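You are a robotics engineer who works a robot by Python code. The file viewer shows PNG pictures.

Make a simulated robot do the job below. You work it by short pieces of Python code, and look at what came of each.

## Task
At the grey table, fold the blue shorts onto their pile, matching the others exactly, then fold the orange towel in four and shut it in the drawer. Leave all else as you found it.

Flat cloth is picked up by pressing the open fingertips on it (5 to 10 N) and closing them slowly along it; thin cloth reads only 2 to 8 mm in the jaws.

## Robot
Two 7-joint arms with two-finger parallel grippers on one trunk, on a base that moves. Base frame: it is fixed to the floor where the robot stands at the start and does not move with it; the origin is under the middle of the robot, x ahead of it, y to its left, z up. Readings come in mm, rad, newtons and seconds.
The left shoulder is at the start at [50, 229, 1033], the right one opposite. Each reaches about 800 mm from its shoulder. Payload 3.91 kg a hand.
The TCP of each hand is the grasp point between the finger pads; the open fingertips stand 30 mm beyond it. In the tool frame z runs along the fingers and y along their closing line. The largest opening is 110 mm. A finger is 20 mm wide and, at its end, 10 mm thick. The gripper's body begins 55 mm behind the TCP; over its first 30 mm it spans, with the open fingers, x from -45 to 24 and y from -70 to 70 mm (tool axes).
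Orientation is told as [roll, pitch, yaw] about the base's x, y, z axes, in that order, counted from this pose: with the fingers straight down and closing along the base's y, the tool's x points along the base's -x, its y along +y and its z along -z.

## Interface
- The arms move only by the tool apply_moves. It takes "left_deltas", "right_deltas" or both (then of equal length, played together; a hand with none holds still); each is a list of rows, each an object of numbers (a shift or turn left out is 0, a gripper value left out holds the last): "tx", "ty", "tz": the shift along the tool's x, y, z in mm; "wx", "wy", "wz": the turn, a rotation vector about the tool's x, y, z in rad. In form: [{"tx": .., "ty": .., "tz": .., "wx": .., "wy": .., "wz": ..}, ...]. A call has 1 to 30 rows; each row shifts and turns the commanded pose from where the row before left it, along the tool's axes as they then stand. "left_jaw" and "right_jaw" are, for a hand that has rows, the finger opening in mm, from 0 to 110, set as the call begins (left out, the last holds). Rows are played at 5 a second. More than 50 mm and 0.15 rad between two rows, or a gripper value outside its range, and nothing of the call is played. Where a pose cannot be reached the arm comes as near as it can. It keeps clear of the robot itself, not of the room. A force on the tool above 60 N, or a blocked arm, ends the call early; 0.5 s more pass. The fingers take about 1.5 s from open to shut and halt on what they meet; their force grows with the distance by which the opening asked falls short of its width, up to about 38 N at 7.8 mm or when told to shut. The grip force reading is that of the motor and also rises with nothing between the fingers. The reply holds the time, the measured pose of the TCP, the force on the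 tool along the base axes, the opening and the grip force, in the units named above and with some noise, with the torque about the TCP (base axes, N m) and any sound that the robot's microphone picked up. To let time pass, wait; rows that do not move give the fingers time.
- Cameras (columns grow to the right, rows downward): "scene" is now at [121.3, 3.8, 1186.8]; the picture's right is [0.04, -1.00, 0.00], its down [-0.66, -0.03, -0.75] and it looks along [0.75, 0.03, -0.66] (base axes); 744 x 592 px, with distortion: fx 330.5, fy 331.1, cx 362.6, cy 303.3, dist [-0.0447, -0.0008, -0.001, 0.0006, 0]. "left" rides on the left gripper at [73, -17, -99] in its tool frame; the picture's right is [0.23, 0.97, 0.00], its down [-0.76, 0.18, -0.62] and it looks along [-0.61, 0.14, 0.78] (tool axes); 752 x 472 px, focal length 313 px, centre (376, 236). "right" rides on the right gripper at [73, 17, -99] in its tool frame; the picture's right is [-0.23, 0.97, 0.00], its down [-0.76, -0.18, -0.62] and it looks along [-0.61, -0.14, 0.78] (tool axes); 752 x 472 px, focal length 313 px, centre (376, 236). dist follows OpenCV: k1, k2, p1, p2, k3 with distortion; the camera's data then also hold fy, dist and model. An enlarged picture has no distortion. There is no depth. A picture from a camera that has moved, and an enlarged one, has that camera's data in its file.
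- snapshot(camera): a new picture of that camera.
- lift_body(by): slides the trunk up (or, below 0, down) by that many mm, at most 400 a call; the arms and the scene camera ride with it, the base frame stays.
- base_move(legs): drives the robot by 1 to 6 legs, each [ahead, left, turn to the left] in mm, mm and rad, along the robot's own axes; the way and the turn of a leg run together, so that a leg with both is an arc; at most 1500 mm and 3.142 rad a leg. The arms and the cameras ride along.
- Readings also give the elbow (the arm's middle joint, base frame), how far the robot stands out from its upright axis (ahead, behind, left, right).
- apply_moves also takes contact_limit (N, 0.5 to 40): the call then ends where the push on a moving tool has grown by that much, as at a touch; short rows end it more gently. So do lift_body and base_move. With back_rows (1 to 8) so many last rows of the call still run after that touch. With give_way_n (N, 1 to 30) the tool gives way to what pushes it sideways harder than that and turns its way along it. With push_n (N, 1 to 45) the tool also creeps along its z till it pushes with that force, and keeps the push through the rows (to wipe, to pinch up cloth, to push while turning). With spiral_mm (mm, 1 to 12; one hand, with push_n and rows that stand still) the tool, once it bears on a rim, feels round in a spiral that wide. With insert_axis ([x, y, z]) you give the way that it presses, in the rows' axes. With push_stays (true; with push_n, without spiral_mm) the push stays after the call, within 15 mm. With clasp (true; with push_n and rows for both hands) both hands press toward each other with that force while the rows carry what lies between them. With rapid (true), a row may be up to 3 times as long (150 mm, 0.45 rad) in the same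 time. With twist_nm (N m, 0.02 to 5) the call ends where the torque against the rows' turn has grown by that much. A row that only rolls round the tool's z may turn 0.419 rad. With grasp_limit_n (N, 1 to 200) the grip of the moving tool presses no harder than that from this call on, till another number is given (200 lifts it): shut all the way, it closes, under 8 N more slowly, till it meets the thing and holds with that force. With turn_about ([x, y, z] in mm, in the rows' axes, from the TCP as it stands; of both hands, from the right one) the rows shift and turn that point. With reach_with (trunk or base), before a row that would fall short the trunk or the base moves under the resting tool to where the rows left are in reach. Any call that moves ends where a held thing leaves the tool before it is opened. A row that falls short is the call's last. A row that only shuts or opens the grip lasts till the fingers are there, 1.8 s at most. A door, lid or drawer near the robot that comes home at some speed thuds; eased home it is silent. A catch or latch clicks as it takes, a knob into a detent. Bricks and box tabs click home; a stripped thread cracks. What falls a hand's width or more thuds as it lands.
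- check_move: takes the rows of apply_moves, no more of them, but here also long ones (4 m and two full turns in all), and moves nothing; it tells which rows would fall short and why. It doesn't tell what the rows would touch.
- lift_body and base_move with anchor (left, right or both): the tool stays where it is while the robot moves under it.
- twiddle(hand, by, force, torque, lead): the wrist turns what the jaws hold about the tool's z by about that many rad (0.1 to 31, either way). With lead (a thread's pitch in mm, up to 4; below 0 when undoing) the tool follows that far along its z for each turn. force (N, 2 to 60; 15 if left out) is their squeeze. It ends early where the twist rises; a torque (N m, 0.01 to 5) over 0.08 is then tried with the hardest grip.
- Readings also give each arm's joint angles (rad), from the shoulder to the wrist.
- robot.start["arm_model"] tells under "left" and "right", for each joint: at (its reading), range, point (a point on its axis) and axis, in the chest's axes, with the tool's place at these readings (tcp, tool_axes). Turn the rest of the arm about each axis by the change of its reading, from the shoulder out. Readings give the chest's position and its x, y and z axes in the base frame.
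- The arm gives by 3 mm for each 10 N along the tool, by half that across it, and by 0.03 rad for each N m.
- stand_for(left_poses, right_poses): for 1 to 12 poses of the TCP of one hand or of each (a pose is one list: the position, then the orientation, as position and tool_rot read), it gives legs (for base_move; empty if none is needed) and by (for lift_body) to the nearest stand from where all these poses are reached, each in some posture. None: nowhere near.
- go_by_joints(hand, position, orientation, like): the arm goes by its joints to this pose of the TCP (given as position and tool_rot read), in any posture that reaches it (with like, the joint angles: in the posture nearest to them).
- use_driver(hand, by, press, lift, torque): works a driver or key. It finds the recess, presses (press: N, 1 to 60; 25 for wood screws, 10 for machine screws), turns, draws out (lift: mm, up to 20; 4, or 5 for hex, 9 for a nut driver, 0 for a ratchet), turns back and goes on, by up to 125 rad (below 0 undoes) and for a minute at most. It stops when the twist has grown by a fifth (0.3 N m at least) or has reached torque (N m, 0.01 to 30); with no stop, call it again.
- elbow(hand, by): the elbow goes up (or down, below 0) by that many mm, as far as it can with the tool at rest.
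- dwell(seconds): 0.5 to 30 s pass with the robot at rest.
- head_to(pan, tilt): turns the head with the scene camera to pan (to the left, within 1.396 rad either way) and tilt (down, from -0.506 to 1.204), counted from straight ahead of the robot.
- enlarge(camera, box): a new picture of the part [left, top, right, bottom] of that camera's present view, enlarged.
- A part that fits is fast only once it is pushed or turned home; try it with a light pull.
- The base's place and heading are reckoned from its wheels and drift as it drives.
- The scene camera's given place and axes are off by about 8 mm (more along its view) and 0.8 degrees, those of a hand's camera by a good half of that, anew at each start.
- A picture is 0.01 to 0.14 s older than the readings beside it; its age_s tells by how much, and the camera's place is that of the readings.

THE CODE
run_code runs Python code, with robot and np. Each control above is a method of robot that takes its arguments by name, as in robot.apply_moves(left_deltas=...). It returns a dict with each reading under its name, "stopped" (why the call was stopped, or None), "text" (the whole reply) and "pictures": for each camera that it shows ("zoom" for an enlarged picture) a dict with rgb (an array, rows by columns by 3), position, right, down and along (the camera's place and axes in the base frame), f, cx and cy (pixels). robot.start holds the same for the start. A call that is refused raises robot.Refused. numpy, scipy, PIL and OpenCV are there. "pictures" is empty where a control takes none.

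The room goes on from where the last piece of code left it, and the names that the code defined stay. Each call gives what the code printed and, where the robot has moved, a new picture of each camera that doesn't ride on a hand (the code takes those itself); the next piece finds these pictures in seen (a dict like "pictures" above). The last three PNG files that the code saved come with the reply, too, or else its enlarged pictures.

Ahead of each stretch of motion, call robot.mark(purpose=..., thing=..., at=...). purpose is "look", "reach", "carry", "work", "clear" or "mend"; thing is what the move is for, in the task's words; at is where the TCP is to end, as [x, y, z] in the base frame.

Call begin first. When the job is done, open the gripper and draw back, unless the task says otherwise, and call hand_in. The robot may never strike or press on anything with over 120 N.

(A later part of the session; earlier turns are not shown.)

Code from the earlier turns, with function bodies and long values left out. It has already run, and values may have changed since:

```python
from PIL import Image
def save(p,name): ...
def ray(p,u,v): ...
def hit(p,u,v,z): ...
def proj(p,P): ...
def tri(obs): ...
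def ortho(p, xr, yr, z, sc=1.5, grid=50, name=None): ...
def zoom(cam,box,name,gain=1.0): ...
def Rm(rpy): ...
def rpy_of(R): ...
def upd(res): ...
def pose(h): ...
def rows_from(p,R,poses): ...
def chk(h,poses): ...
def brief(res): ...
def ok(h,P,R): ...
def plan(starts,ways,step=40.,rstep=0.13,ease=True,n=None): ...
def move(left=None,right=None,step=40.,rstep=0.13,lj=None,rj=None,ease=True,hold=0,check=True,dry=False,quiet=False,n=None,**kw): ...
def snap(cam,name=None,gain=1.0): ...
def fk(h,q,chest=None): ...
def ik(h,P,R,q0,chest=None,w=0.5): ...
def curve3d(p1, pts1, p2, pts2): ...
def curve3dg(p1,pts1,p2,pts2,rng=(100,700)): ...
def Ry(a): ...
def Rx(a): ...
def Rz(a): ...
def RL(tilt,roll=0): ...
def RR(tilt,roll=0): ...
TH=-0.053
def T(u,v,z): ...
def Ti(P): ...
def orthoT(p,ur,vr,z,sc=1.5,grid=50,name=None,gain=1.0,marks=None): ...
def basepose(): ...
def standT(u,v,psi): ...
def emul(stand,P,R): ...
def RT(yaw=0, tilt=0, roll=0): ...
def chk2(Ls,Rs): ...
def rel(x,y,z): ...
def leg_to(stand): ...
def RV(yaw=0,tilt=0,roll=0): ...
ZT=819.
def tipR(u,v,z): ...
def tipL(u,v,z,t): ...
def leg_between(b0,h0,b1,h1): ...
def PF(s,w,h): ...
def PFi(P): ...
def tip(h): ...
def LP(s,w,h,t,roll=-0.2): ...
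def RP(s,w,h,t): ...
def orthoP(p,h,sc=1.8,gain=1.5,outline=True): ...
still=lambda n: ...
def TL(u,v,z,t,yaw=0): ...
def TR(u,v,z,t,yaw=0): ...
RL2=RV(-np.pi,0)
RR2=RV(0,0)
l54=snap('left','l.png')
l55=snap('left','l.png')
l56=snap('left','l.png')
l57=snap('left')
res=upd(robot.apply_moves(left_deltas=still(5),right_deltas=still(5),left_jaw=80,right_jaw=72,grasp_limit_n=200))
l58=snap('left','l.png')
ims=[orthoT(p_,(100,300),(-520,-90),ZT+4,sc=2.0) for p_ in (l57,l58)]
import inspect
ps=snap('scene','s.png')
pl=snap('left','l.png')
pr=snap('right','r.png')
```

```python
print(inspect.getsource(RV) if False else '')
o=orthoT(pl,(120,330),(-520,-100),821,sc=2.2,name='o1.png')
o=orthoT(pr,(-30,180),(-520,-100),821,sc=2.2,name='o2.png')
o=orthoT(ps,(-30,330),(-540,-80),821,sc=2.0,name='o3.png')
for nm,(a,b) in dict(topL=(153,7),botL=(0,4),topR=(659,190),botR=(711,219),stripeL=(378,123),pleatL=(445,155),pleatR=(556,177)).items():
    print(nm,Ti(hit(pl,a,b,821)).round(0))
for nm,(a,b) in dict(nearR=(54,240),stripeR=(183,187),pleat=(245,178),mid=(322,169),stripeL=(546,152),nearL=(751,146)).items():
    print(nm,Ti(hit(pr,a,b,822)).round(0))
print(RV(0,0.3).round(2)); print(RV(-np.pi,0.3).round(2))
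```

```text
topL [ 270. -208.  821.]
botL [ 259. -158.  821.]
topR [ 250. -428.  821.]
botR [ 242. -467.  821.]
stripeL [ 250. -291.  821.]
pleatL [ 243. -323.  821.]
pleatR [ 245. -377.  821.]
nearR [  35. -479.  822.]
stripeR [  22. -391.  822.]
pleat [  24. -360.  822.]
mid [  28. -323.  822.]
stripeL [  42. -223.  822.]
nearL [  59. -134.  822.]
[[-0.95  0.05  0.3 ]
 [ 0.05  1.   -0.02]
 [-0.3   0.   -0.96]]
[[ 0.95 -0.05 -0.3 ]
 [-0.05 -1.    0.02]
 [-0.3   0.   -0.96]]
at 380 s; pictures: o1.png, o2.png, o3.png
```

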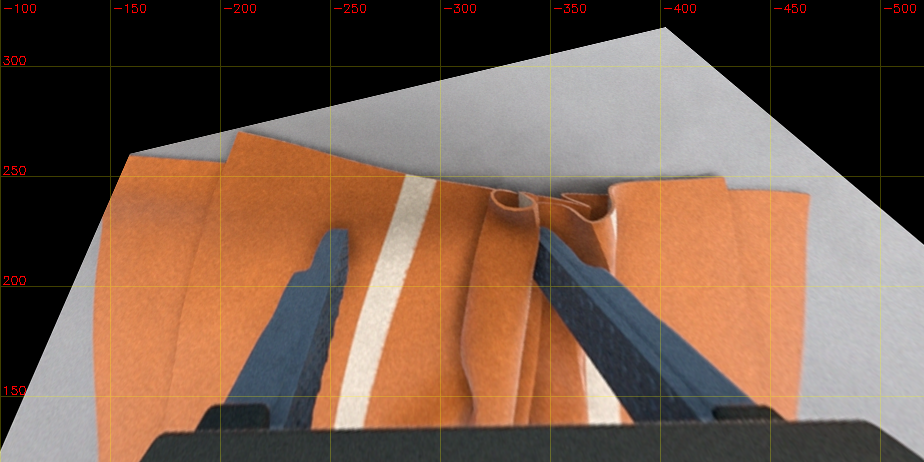

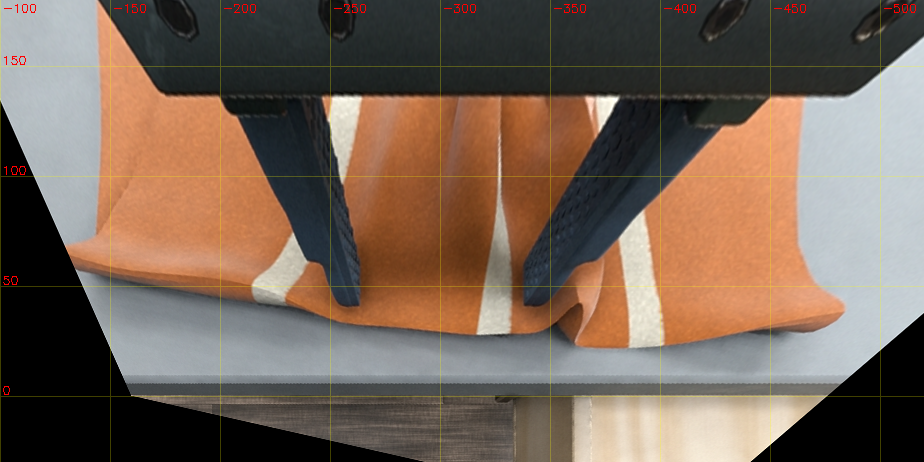

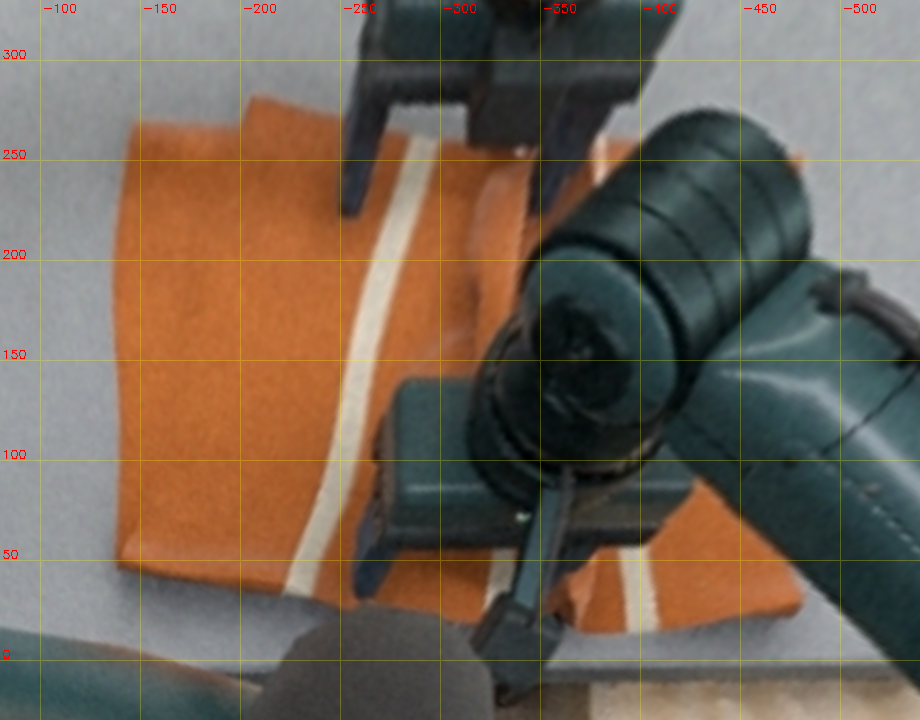

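```python
def TT(u,v,ztip,R):
    return (T(u,v,ztip)-30*R[:,2],R)
RLs=RV(-np.pi,0); RRs=RV(-0.3,0.35)
Ls=[TT(222,-290,880,RLs),TT(236,-250,880,RLs),TT(245,-222,845,RLs)]
Rs=[TT(80,-370,885,RV(-0.1,0.1)),TT(170,-412,885,RV(-0.25,0.3)),TT(225,-412,850,RRs)]
print(chk2([Ls[-1],TT(243,-163,821,RLs)],[TT(225,-412,824,RRs),TT(218,-485,824,RRs)]))
```

```text
every row is in reach
at 380 s; pictures: scene
```

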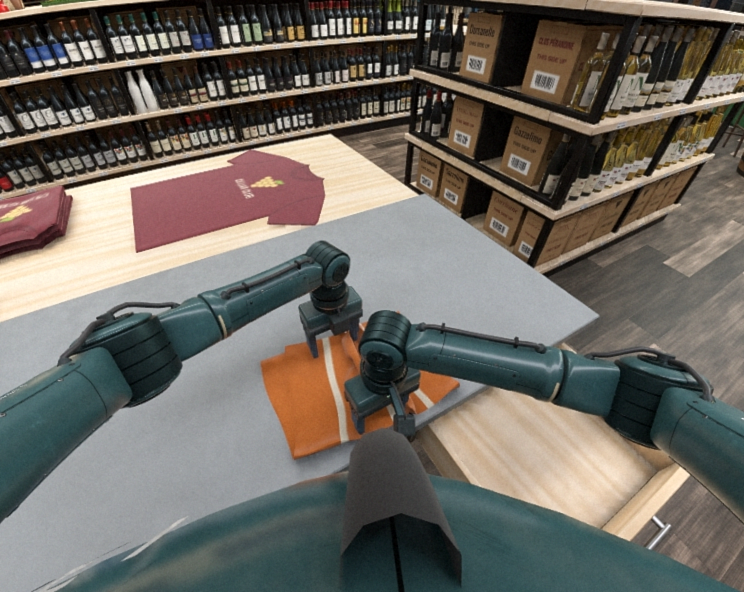

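```python
robot.mark(purpose='mend',thing='orange towel',at=list(map(float,Ls[-1][0])))
r=move(left=[TT(219,-297,862,RLs)],right=[TT(41,-301,866,RV(0,0))],step=25,ease=False,quiet=True)
r=move(left=Ls,right=Rs,lj=0,rj=0,hold=1)
pl=snap('left','l.png'); pr=snap('right','r.png')
ps=snap('scene')
o=orthoT(ps,(-30,330),(-540,-80),821,sc=2.0,name='o3.png')
```

```text
t 383.4 stopped None
  left [968.5, 554.6, 875.0] [0.001, 0.0, 3.084] F [0.1, 0.0, 0.1] gap 0.0 29.9 elb [875.2, 838.8, 1103.1]
  right [928.9, 370.0, 878.4] [0.0, -0.349, -0.351] F [0.2, -0.2, 0.3] gap 0.0 26.5 elb [578.0, 326.0, 1099.0]
  base [446.5, 713.0, -0.553] chest z 1255.8
   ["left joints allow a turn about the tool's z of: [1.047, -5.585]", "right joints allow a turn about the tool's z of: [2.967, -3.84]"]
at 383 s; pictures: scene, l.png, r.png, o3.png
```

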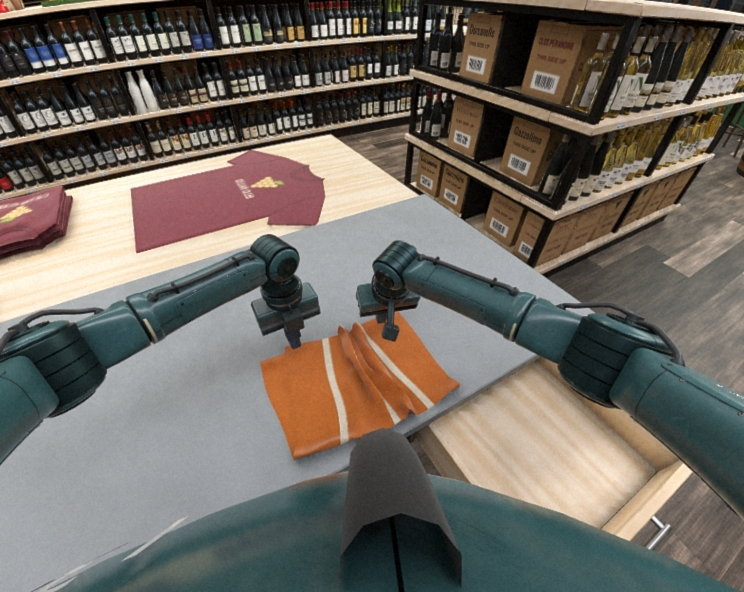

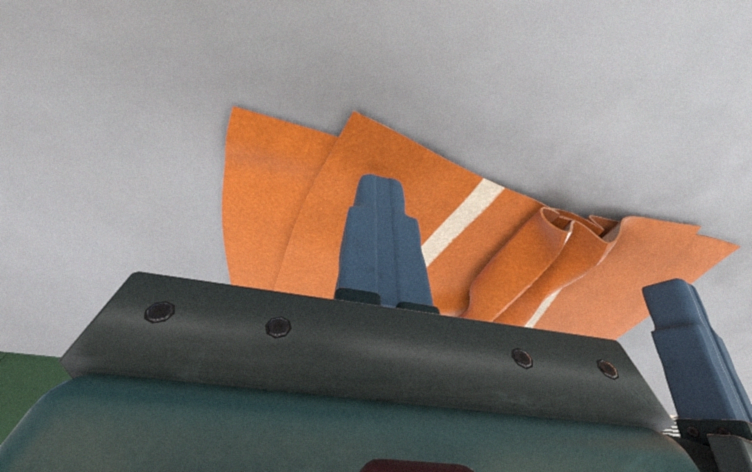

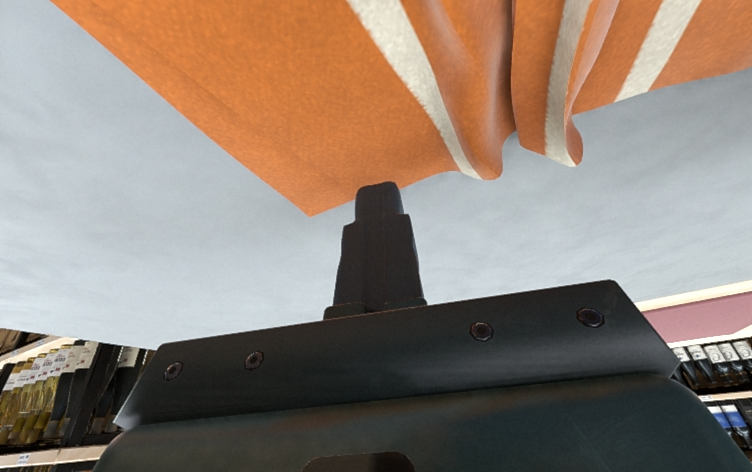

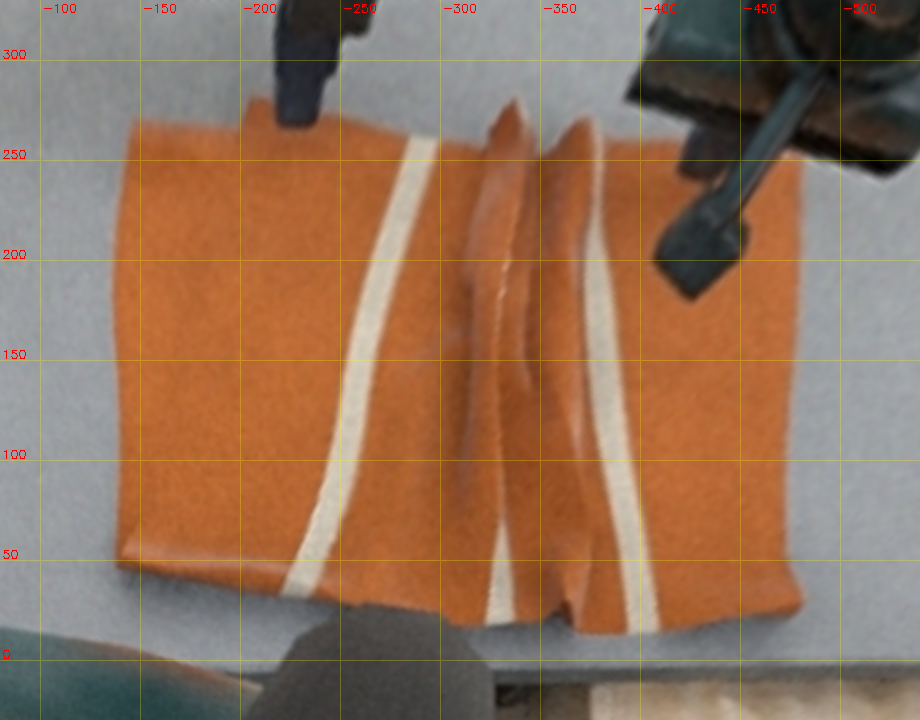

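```python
robot.mark(purpose='mend',thing='orange towel',at=list(map(float,T(243,-163,851))))
r=move(left=[TT(246,-222,825,RLs)],right=[TT(222,-412,832,RRs)],step=12,quiet=True)
r=robot.apply_moves(left_deltas=still(4),right_deltas=still(4),push_n=3); upd(r); brief(r)
def shift_rows(h,dT,n,prof=None):
    P,R=pose(h)
    d=Rz(TH)@np.array(dT,float)
    dl=R.T@d
    w=np.ones(n)/n if prof is None else np.array(prof,float)/np.sum(prof)
    return [dict(tx=float(dl[0]*k),ty=float(dl[1]*k),tz=float(dl[2]*k)) for k in w]
r=robot.apply_moves(left_deltas=shift_rows('left',(0,32,0),8,[0,0,.5,1,1,1,1,.6]),right_deltas=shift_rows('right',(-4,-52,0),8,[.6,1,1,1,1,1,1,.6]),push_n=3); upd(r); brief(r)
print(Ti(tip('left')),Ti(tip('right')))
pl=snap('left','l.png'); pr=snap('right','r.png')
ps=snap('scene')
o=orthoT(ps,(-30,330),(-540,-80),821,sc=2.0,name='o3.png')
```

```text
t 385.9 stopped None
  left [970.4, 556.1, 850.2] [0.002, -0.002, 3.092] F [0.0, 0.1, 0.1] gap 0.0 29.9 elb [869.1, 834.1, 1094.1]
  right [928.4, 370.2, 856.3] [0.0, -0.349, -0.351] F [0.5, 0.2, 0.5] gap 0.0 26.4 elb [578.0, 334.1, 1090.8]
  base [446.5, 713.0, -0.553] chest z 1255.7
   ["left joints allow a turn about the tool's z of: [1.047, -5.585]", "right joints allow a turn about the tool's z of: [2.967, -3.84]"]
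t 387.9 stopped None
  left [971.8, 587.0, 849.0] [0.005, 0.0, 3.093] F [0.1, -1.9, 3.5] gap 0.0 29.4 elb [871.9, 865.9, 1092.0]
  right [922.5, 318.0, 853.6] [0.002, -0.351, -0.353] F [0.5, 1.5, 2.7] gap 0.0 26.5 elb [567.9, 318.9, 1095.0]
  base [446.5, 713.0, -0.553] chest z 1255.8
   ["left joints allow a turn about the tool's z of: [1.047, -5.76]", "right joints allow a turn about the tool's z of: [3.142, -3.665]"]
[ 246.22 -190.36  821.  ] [ 220.46 -464.25  827.31]
at 388 s; pictures: scene, l.png, r.png, o3.png
```

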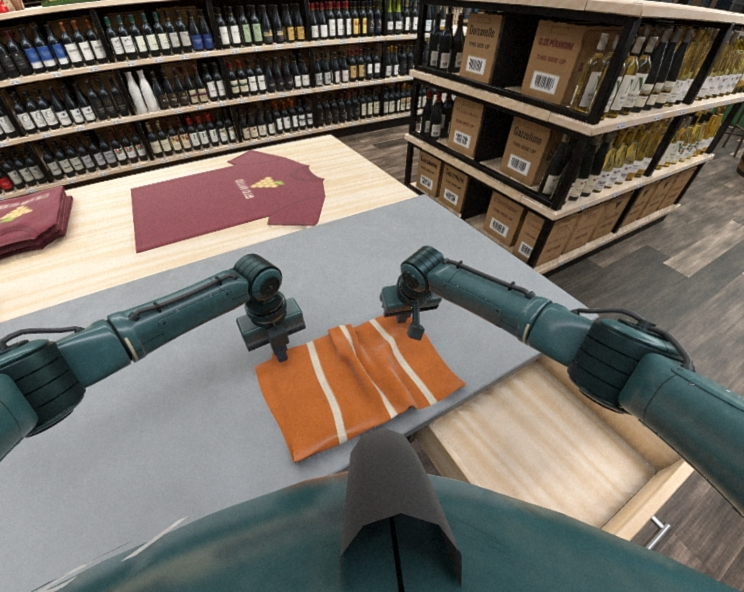

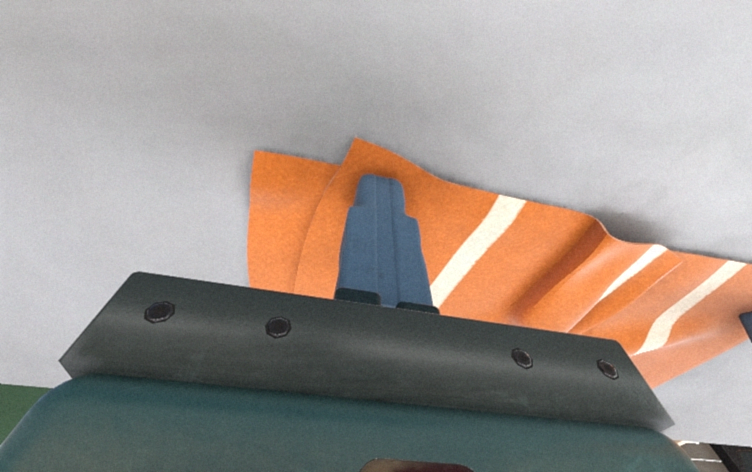

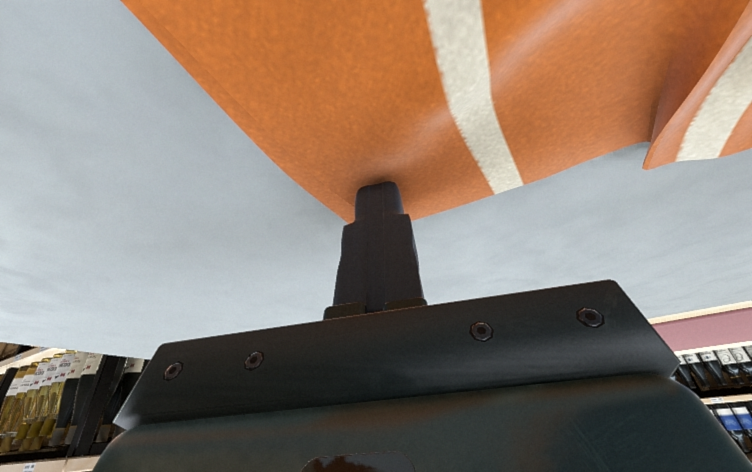

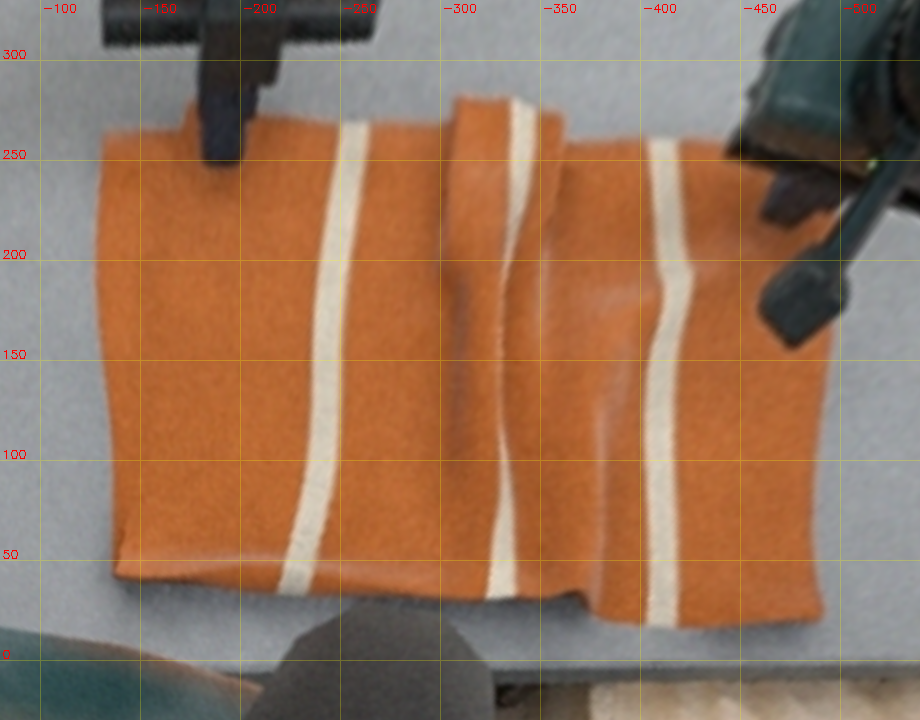

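```python
o=orthoT(pl,(150,320),(-420,-90),821,sc=2.8,name='o1.png')
o=orthoT(pr,(100,300),(-560,-280),823,sc=3.0,name='o2.png')
z=zoom('right',[200,80,480,260],'z.png')
for nm,(a,b) in dict(topL=(355,138),botL=(254,150)).items():
    print(nm,Ti(hit(pl,a,b,821)).round(0))
```

```text
topL [ 270. -176.  821.]
botL [ 255. -136.  821.]
at 388 s; pictures: o1.png, o2.png, z.png
```

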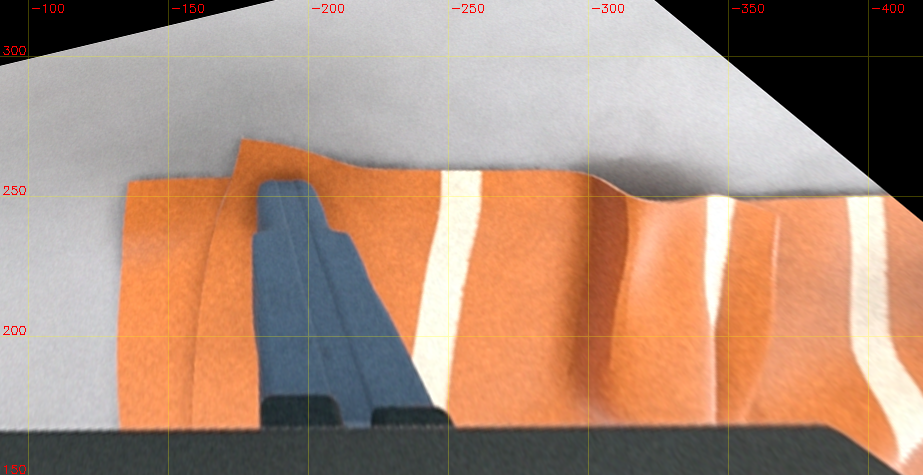

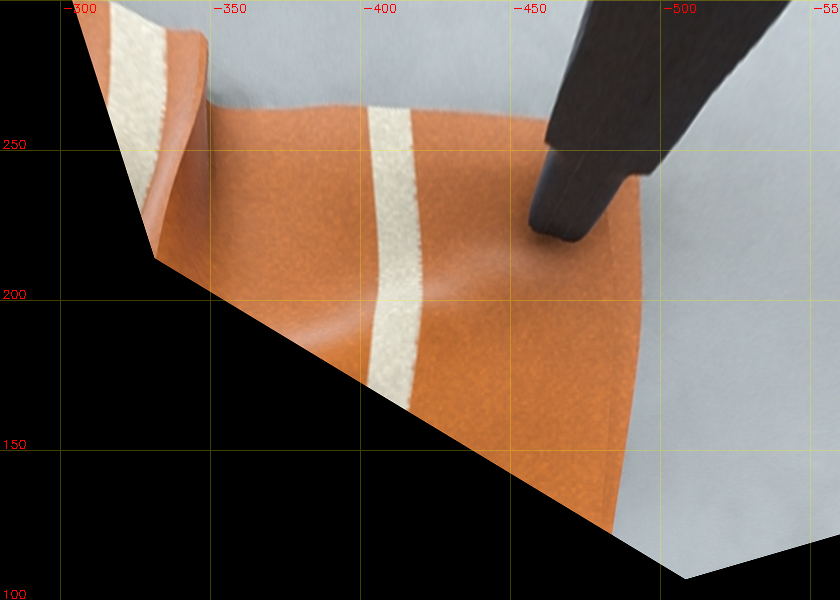

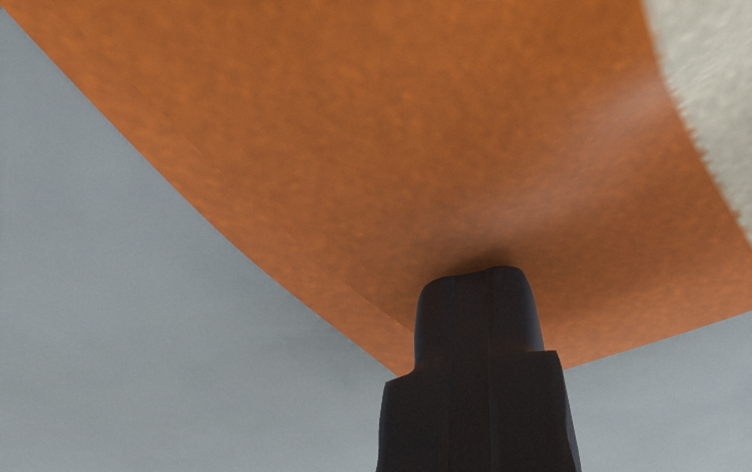

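```python
Lr=shift_rows('left',(-9,36,0),7,[.6,1,1,1,1,.8,.4])
# add the small turn, keeping each shift's direction in the room
tot=-0.2; acc=0
for row,k in zip(Lr,np.array([.6,1,1,1,1,.8,.4])/5.8):
    v=Rz(-acc)@np.array([row['tx'],row['ty'],row['tz']]); row.update(tx=float(v[0]),ty=float(v[1]),wz=float(tot*k)); acc+=tot*k
r=robot.apply_moves(left_deltas=Lr,right_deltas=shift_rows('right',(-2,-10,0),7,[.6,1,1,1,1,.8,.4]),push_n=3); upd(r); brief(r)
print(Ti(tip('left')),Ti(tip('right')))
pl=snap('left'); pr=snap('right')
ps=snap('scene')
o=orthoT(pl,(150,320),(-420,-90),821,sc=2.8,name='o1.png')
o=orthoT(pr,(100,300),(-560,-280),823,sc=3.0,name='o2.png')
o=orthoT(ps,(-30,330),(-540,-80),821,sc=2.0,name='o3.png')
```

```text
t 389.7 stopped None
  left [965.1, 623.4, 849.0] [0.002, 0.005, -2.995] F [-0.3, -1.9, 3.3] gap 0.0 29.3 elb [870.0, 904.1, 1088.9]
  right [919.9, 308.8, 853.7] [0.002, -0.351, -0.353] F [0.6, 1.5, 2.9] gap 0.0 26.3 elb [565.0, 314.9, 1095.0]
  base [446.5, 713.0, -0.553] chest z 1255.8
   ["left joints allow a turn about the tool's z of: [1.396, -5.411]", "right joints allow a turn about the tool's z of: [3.142, -3.665]"]
[ 237.75 -154.26  821.  ] [ 218.35 -473.57  827.41]
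at 390 s; pictures: scene, o1.png, o2.png, o3.png
```

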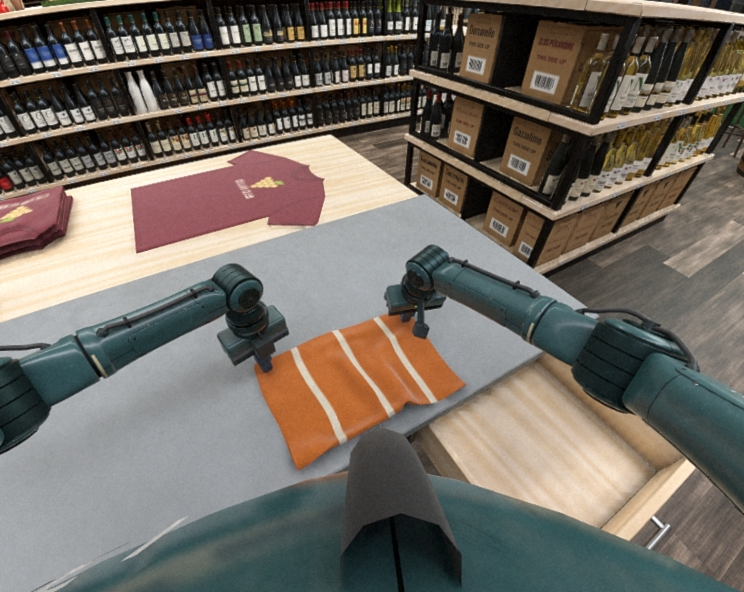

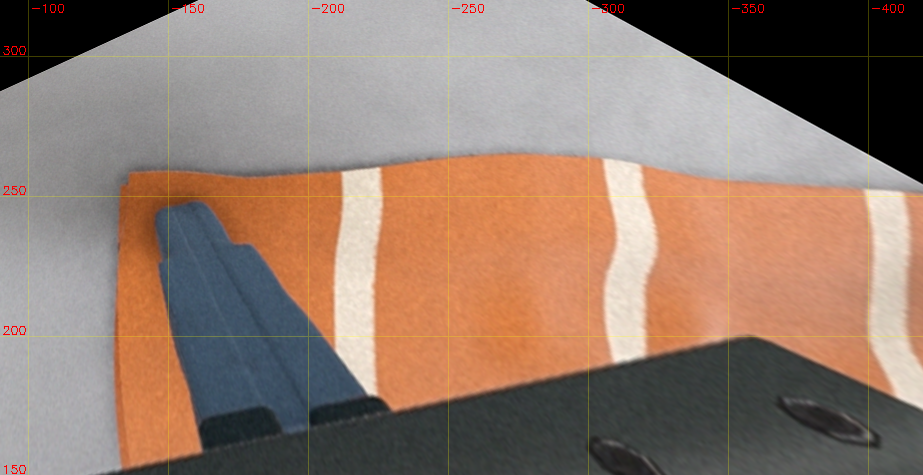

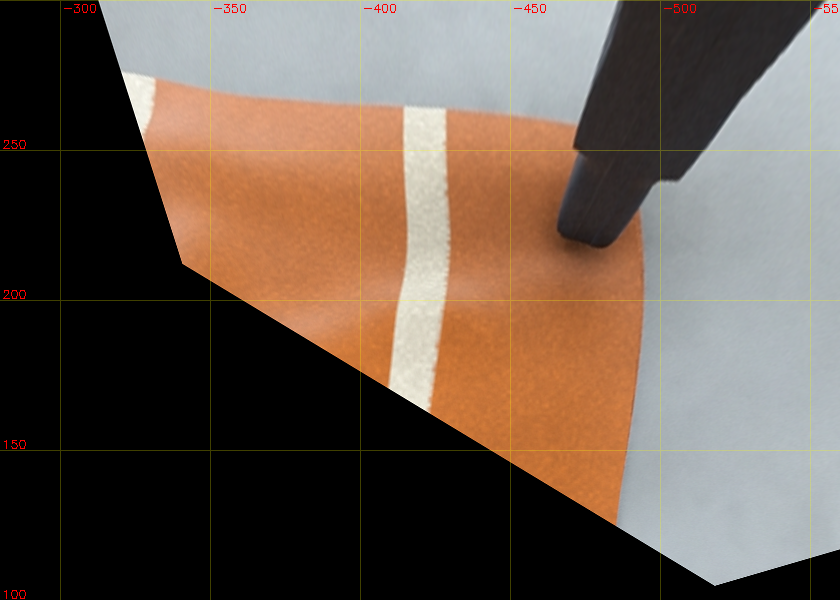

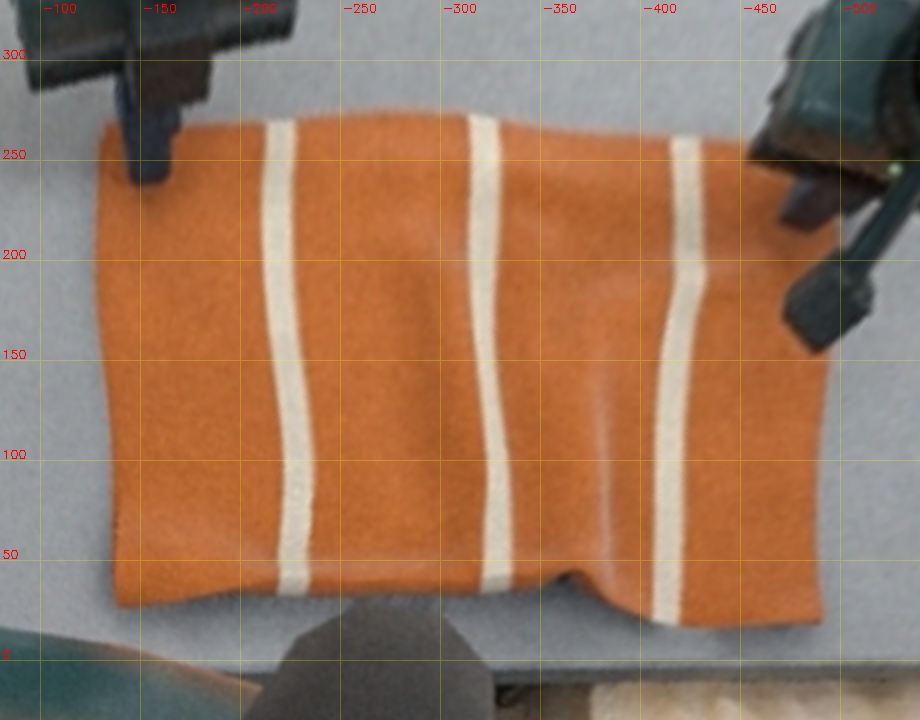

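```python
RLp=RV(-np.pi+0.02,0); RRp=RV(0.02,0)
robot.mark(purpose='reach',thing='orange towel',at=list(map(float,T(236,-314,851))))
PL,RL_=pose('left'); PR,RR_=pose('right')
r=move(left=[(PL+[0,0,16],RL_)],right=[(PR+[0,0,16],RR_)],step=16,ease=False,quiet=True)
Ls=[TT(238,-190,865,RV(-np.pi+0.15,0)),TT(237,-270,865,RV(-np.pi+0.05,0)),TT(236,-314,846,RLp)]
Rs=[TT(160,-445,872,RV(-0.2,0.25)),TT(75,-370,872,RV(-0.05,0.05)),TT(60,-319,850,RRp)]
r=move(left=Ls,right=Rs,lj=76,rj=72,hold=1)
pl=snap('left','l.png'); pr=snap('right','r.png')
ps=snap('scene')
o=orthoT(pl,(150,320),(-520,-100),821,sc=2.2,name='o1.png')
o=orthoT(pr,(-20,160),(-520,-100),823,sc=2.2,name='o2.png')
o=orthoT(ps,(-30,330),(-540,-80),821,sc=2.0,name='o3.png')
```

```text
t 392.8 stopped None
  left [956.2, 463.4, 876.3] [0.002, -0.002, 3.112] F [0.0, 0.4, -0.3] gap 76.6 0.1 elb [844.9, 739.0, 1115.9]
  right [779.7, 469.4, 880.0] [-0.003, -0.007, -0.04] F [0.3, -0.1, 0.1] gap 72.2 0.1 elb [530.9, 300.0, 1075.0]
  base [446.5, 713.0, -0.553] chest z 1255.4
   ["left joints allow a turn about the tool's z of: [1.047, -5.236]", "right joints allow a turn about the tool's z of: [2.793, -3.84]"]
at 393 s; pictures: scene, o1.png, o2.png, o3.png
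```

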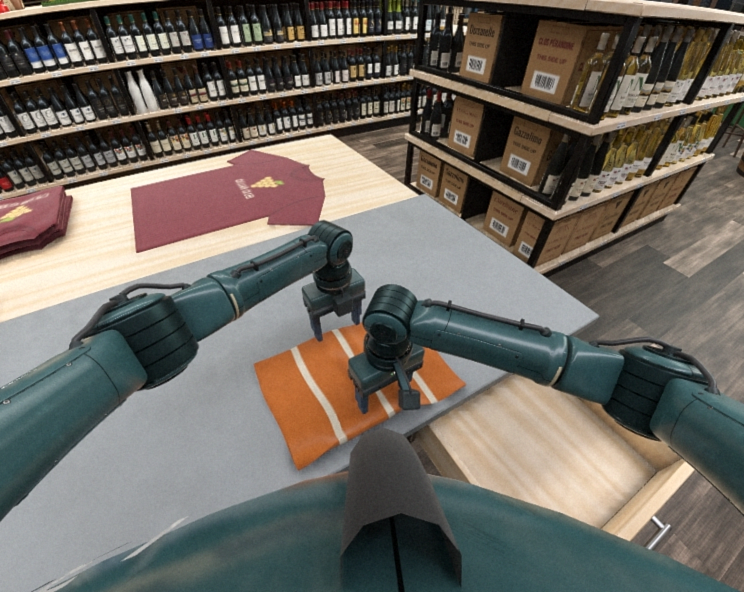

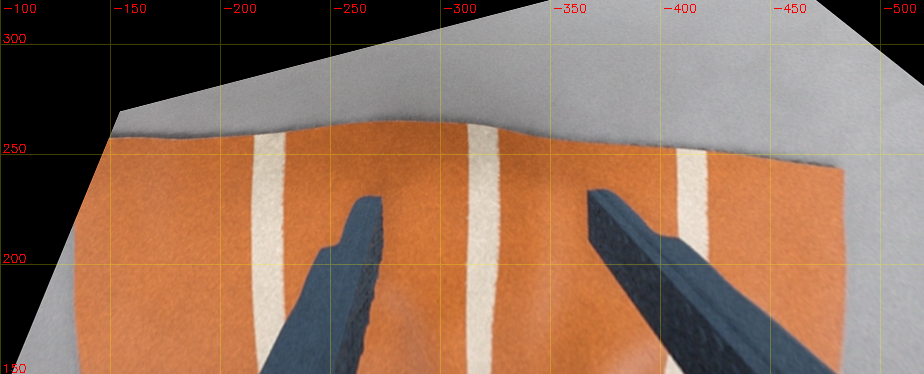

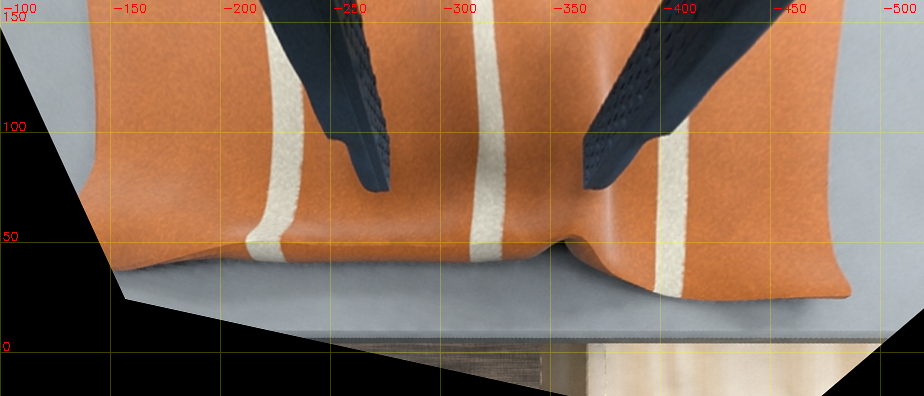

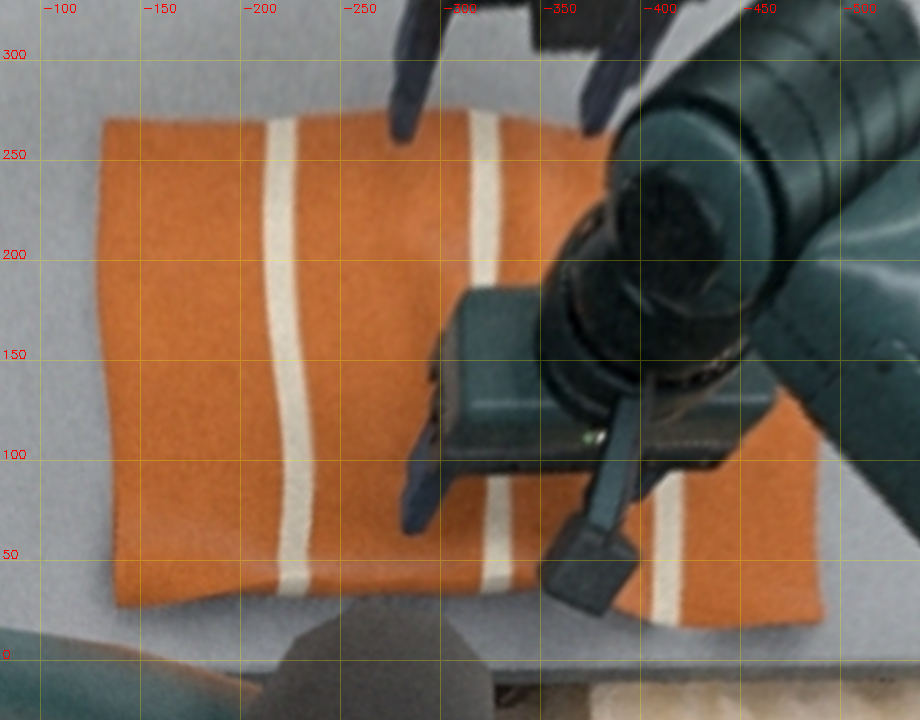

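```python
r=move(left=[TT(233,-310,827,RLp)],right=[TT(63,-314,831,RRp)],step=12,quiet=True)
r=robot.apply_moves(left_deltas=still(8),right_deltas=still(8),push_n=10); upd(r); brief(r)
print(Ti(tip('left')),Ti(tip('right')))
pl=snap('left','l.png'); pr=snap('right','r.png')
```

```text
t 395.8 stopped None
  left [952.1, 467.3, 848.9] [0.0, 0.002, 3.102] F [0.0, 1.1, 9.0] gap 75.5 0.0 elb [837.0, 737.0, 1105.0]
  right [782.1, 473.1, 851.8] [0.0, 0.005, -0.031] F [-1.2, -1.0, 8.9] gap 72.2 0.0 elb [531.9, 310.0, 1065.0]
  base [446.5, 713.0, -0.553] chest z 1255.1
   ["left joints allow a turn about the tool's z of: [1.047, -5.236]", "right joints allow a turn about the tool's z of: [2.793, -3.84]"]
[ 232.95 -310.8   820.9 ] [  62.68 -314.02  823.8 ]
at 396 s; pictures: scene, l.png, r.png
```

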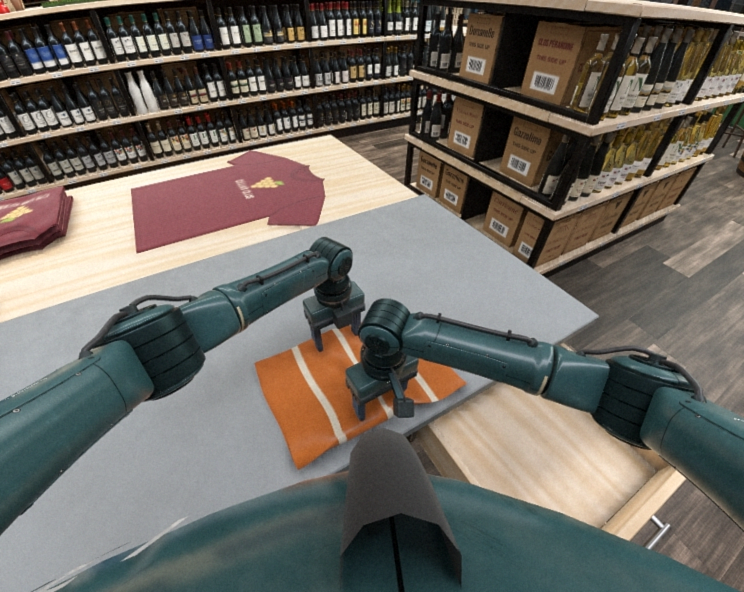

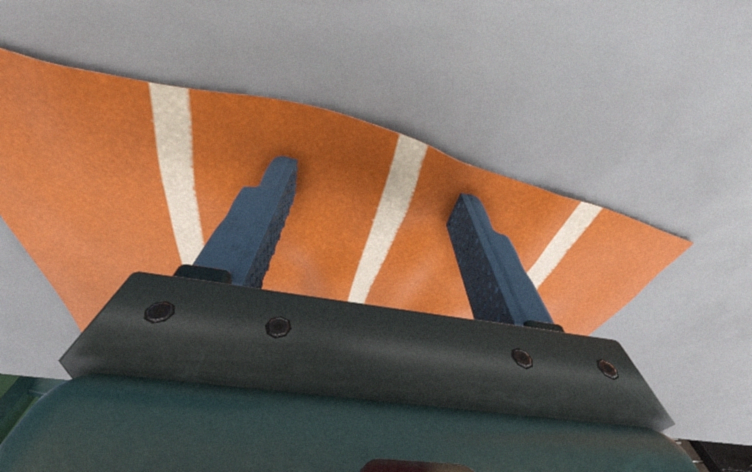

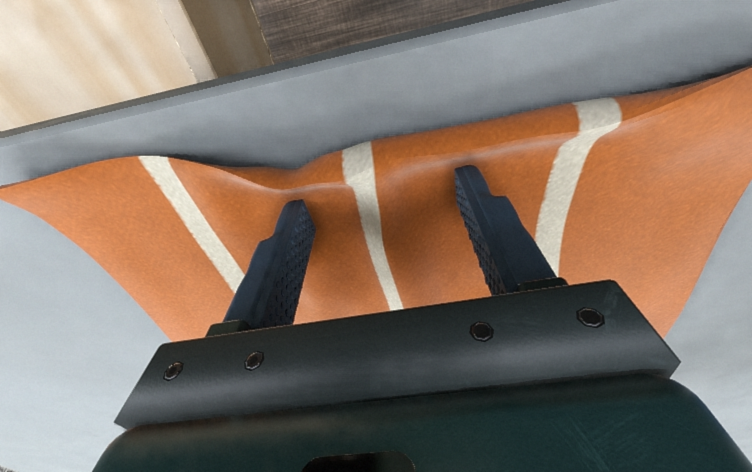

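```python
print(r['text'])
```

```text
clock: 395.8
left_position: [952.1, 467.3, 848.9]
left_tool_rot: [0.0, 0.002, 3.102]
left_force: [0.0, 1.1, 9.0]
left_mean force: [0.36, 0.71, 6.7]
left_moment: [0.1, 0.02, 0.01]
left_finger_gap: 75.5
left_gripper_force: 0.0
left_joint angles: [1.044, 0.047, -1.236, 0.752, 0.997, -1.382, -1.957]
left_elbow: [837.0, 737.0, 1105.0]
right_position: [782.1, 473.1, 851.8]
right_tool_rot: [0.0, 0.005, -0.031]
right_force: [-1.2, -1.0, 8.9]
right_mean force: [-0.79, -0.75, 6.82]
right_moment: [-0.11, 0.1, -0.02]
right_finger_gap: 72.2
right_gripper_force: 0.0
right_joint angles: [0.88, 0.288, -1.356, 1.524, 0.918, -1.534, 0.654]
right_elbow: [531.9, 310.0, 1065.0]
left joints allow a turn about the tool's z of: [1.047, -5.236]
right joints allow a turn about the tool's z of: [2.793, -3.84]
trunk travel left (down, up): [-475.0, 28.0]
robot x, y, heading: [446.5, 713.0, -0.553]
stands out: [640.0, 300.0, 300.0, 360.0]
chest position: [444.4, 715.1, 1255.1]
chest axes: [[0.8509, -0.5254, 0.0016], [0.5254, 0.8509, 0.0001], [-0.0014, 0.0007, 1.0]]
head pan, tilt: [0.002, 0.798]
at 396 s; pictures: none, as the robot has not moved
```

```python
r=robot.apply_moves(left_deltas=still(12),right_deltas=still(12),left_jaw=0,right_jaw=0,push_n=10,grasp_limit_n=7.5); upd(r); brief(r)
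print(Ti(tip('left')),Ti(tip('right')))
pl=snap('left','l.png'); pr=snap('right','r.png')
z=zoom('left',[260,70,500,230],'z.png')
```

```text
t 403.2 stopped None
  left [951.6, 465.7, 848.6] [0.007, -0.002, 3.1] F [-0.1, -1.7, 9.2] gap 4.1 14.5 elb [837.0, 735.9, 1104.9]
  right [783.3, 474.0, 851.7] [0.002, 0.004, -0.028] F [-0.2, -0.2, 9.9] gap 4.4 8.7 elb [532.9, 311.0, 1065.1]
  base [446.5, 713.0, -0.553] chest z 1255.1
   ["left joints allow a turn about the tool's z of: [1.047, -5.236]", "right joints allow a turn about the tool's z of: [2.793, -3.84]"]
[ 232.42 -312.62  820.6 ] [  63.86 -313.    823.7 ]
at 403 s; pictures: scene, l.png, r.png, z.png
```

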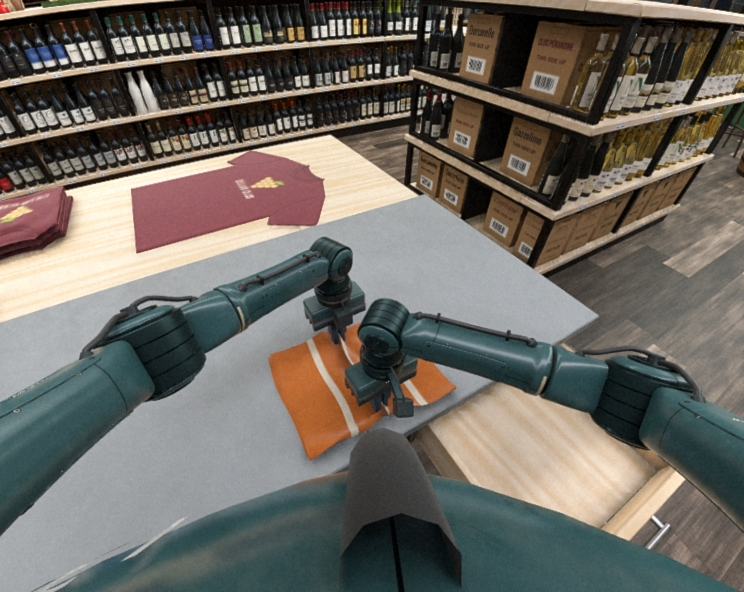

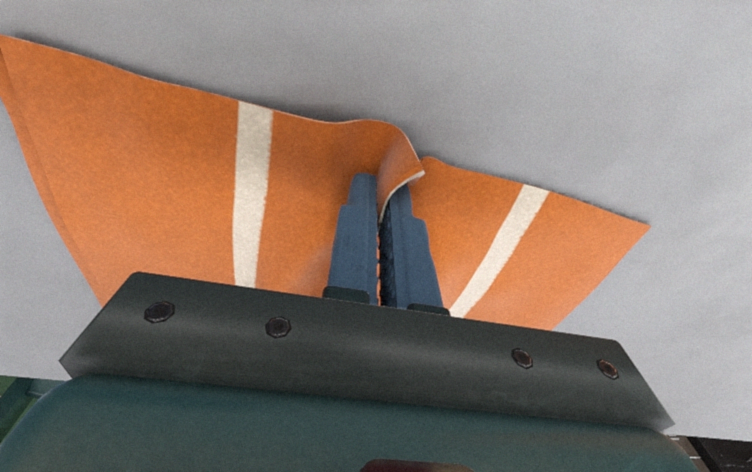

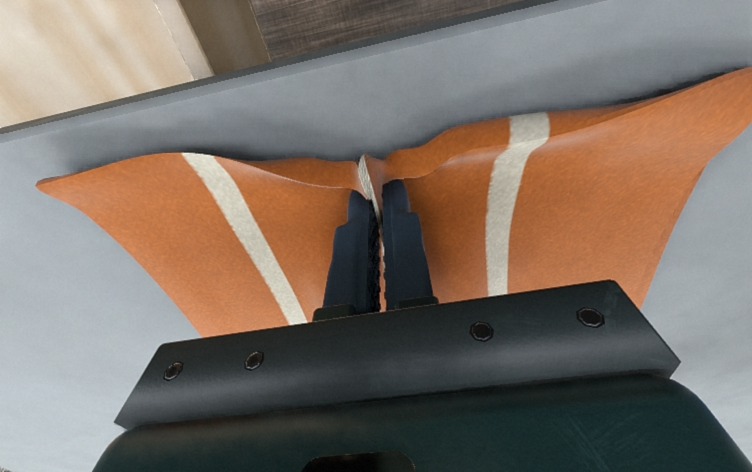

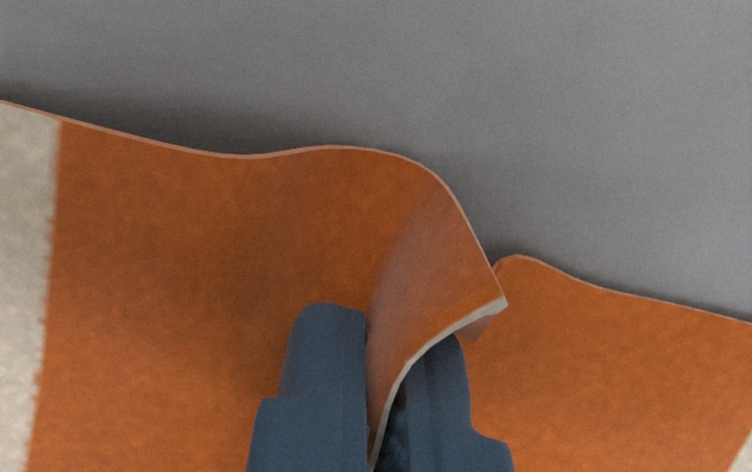

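```python
robot.mark(purpose='work',thing='orange towel',at=list(map(float,T(148,-312,1060))))
r=robot.apply_moves(left_deltas=still(3),right_deltas=still(3),left_jaw=0,right_jaw=0,grasp_limit_n=40); upd(r); brief(r)
r=move(left=[TT(233,-311,895,RLp)],right=[TT(63,-314,899,RRp)],step=18,hold=1)
pl=snap('left','l.png'); pr=snap('right','r.png')
z=zoom('scene',[240,260,500,470],'z.png')
```

```text
t 404.0 stopped None
  left [951.6, 465.7, 848.6] [0.007, -0.002, 3.1] F [-0.2, -1.9, 9.2] gap 4.1 14.4 elb [837.0, 735.9, 1104.9]
  right [783.3, 474.0, 851.7] [0.002, 0.004, -0.028] F [-0.2, 0.0, 9.9] gap 4.4 8.3 elb [532.9, 311.0, 1065.1]
  base [446.5, 713.0, -0.553] chest z 1255.2
   ["left joints allow a turn about the tool's z of: [1.047, -5.236]", "right joints allow a turn about the tool's z of: [2.793, -3.84]"]
t 405.7 stopped None
  left [952.7, 469.5, 918.7] [-0.007, 0.002, 3.115] F [-0.6, 0.1, -0.3] gap 4.1 14.4 elb [857.9, 753.1, 1124.1]
  right [781.8, 471.9, 924.3] [0.002, 0.005, -0.037] F [1.4, -0.2, -0.3] gap 3.7 6.1 elb [539.1, 296.0, 1086.9]
  base [446.5, 713.0, -0.553] chest z 1255.3
   ["left joints allow a turn about the tool's z of: [1.222, -5.411]", "right joints allow a turn about the tool's z of: [2.618, -3.84]"]
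at 406 s; pictures: scene, l.png, r.png, z.png
```

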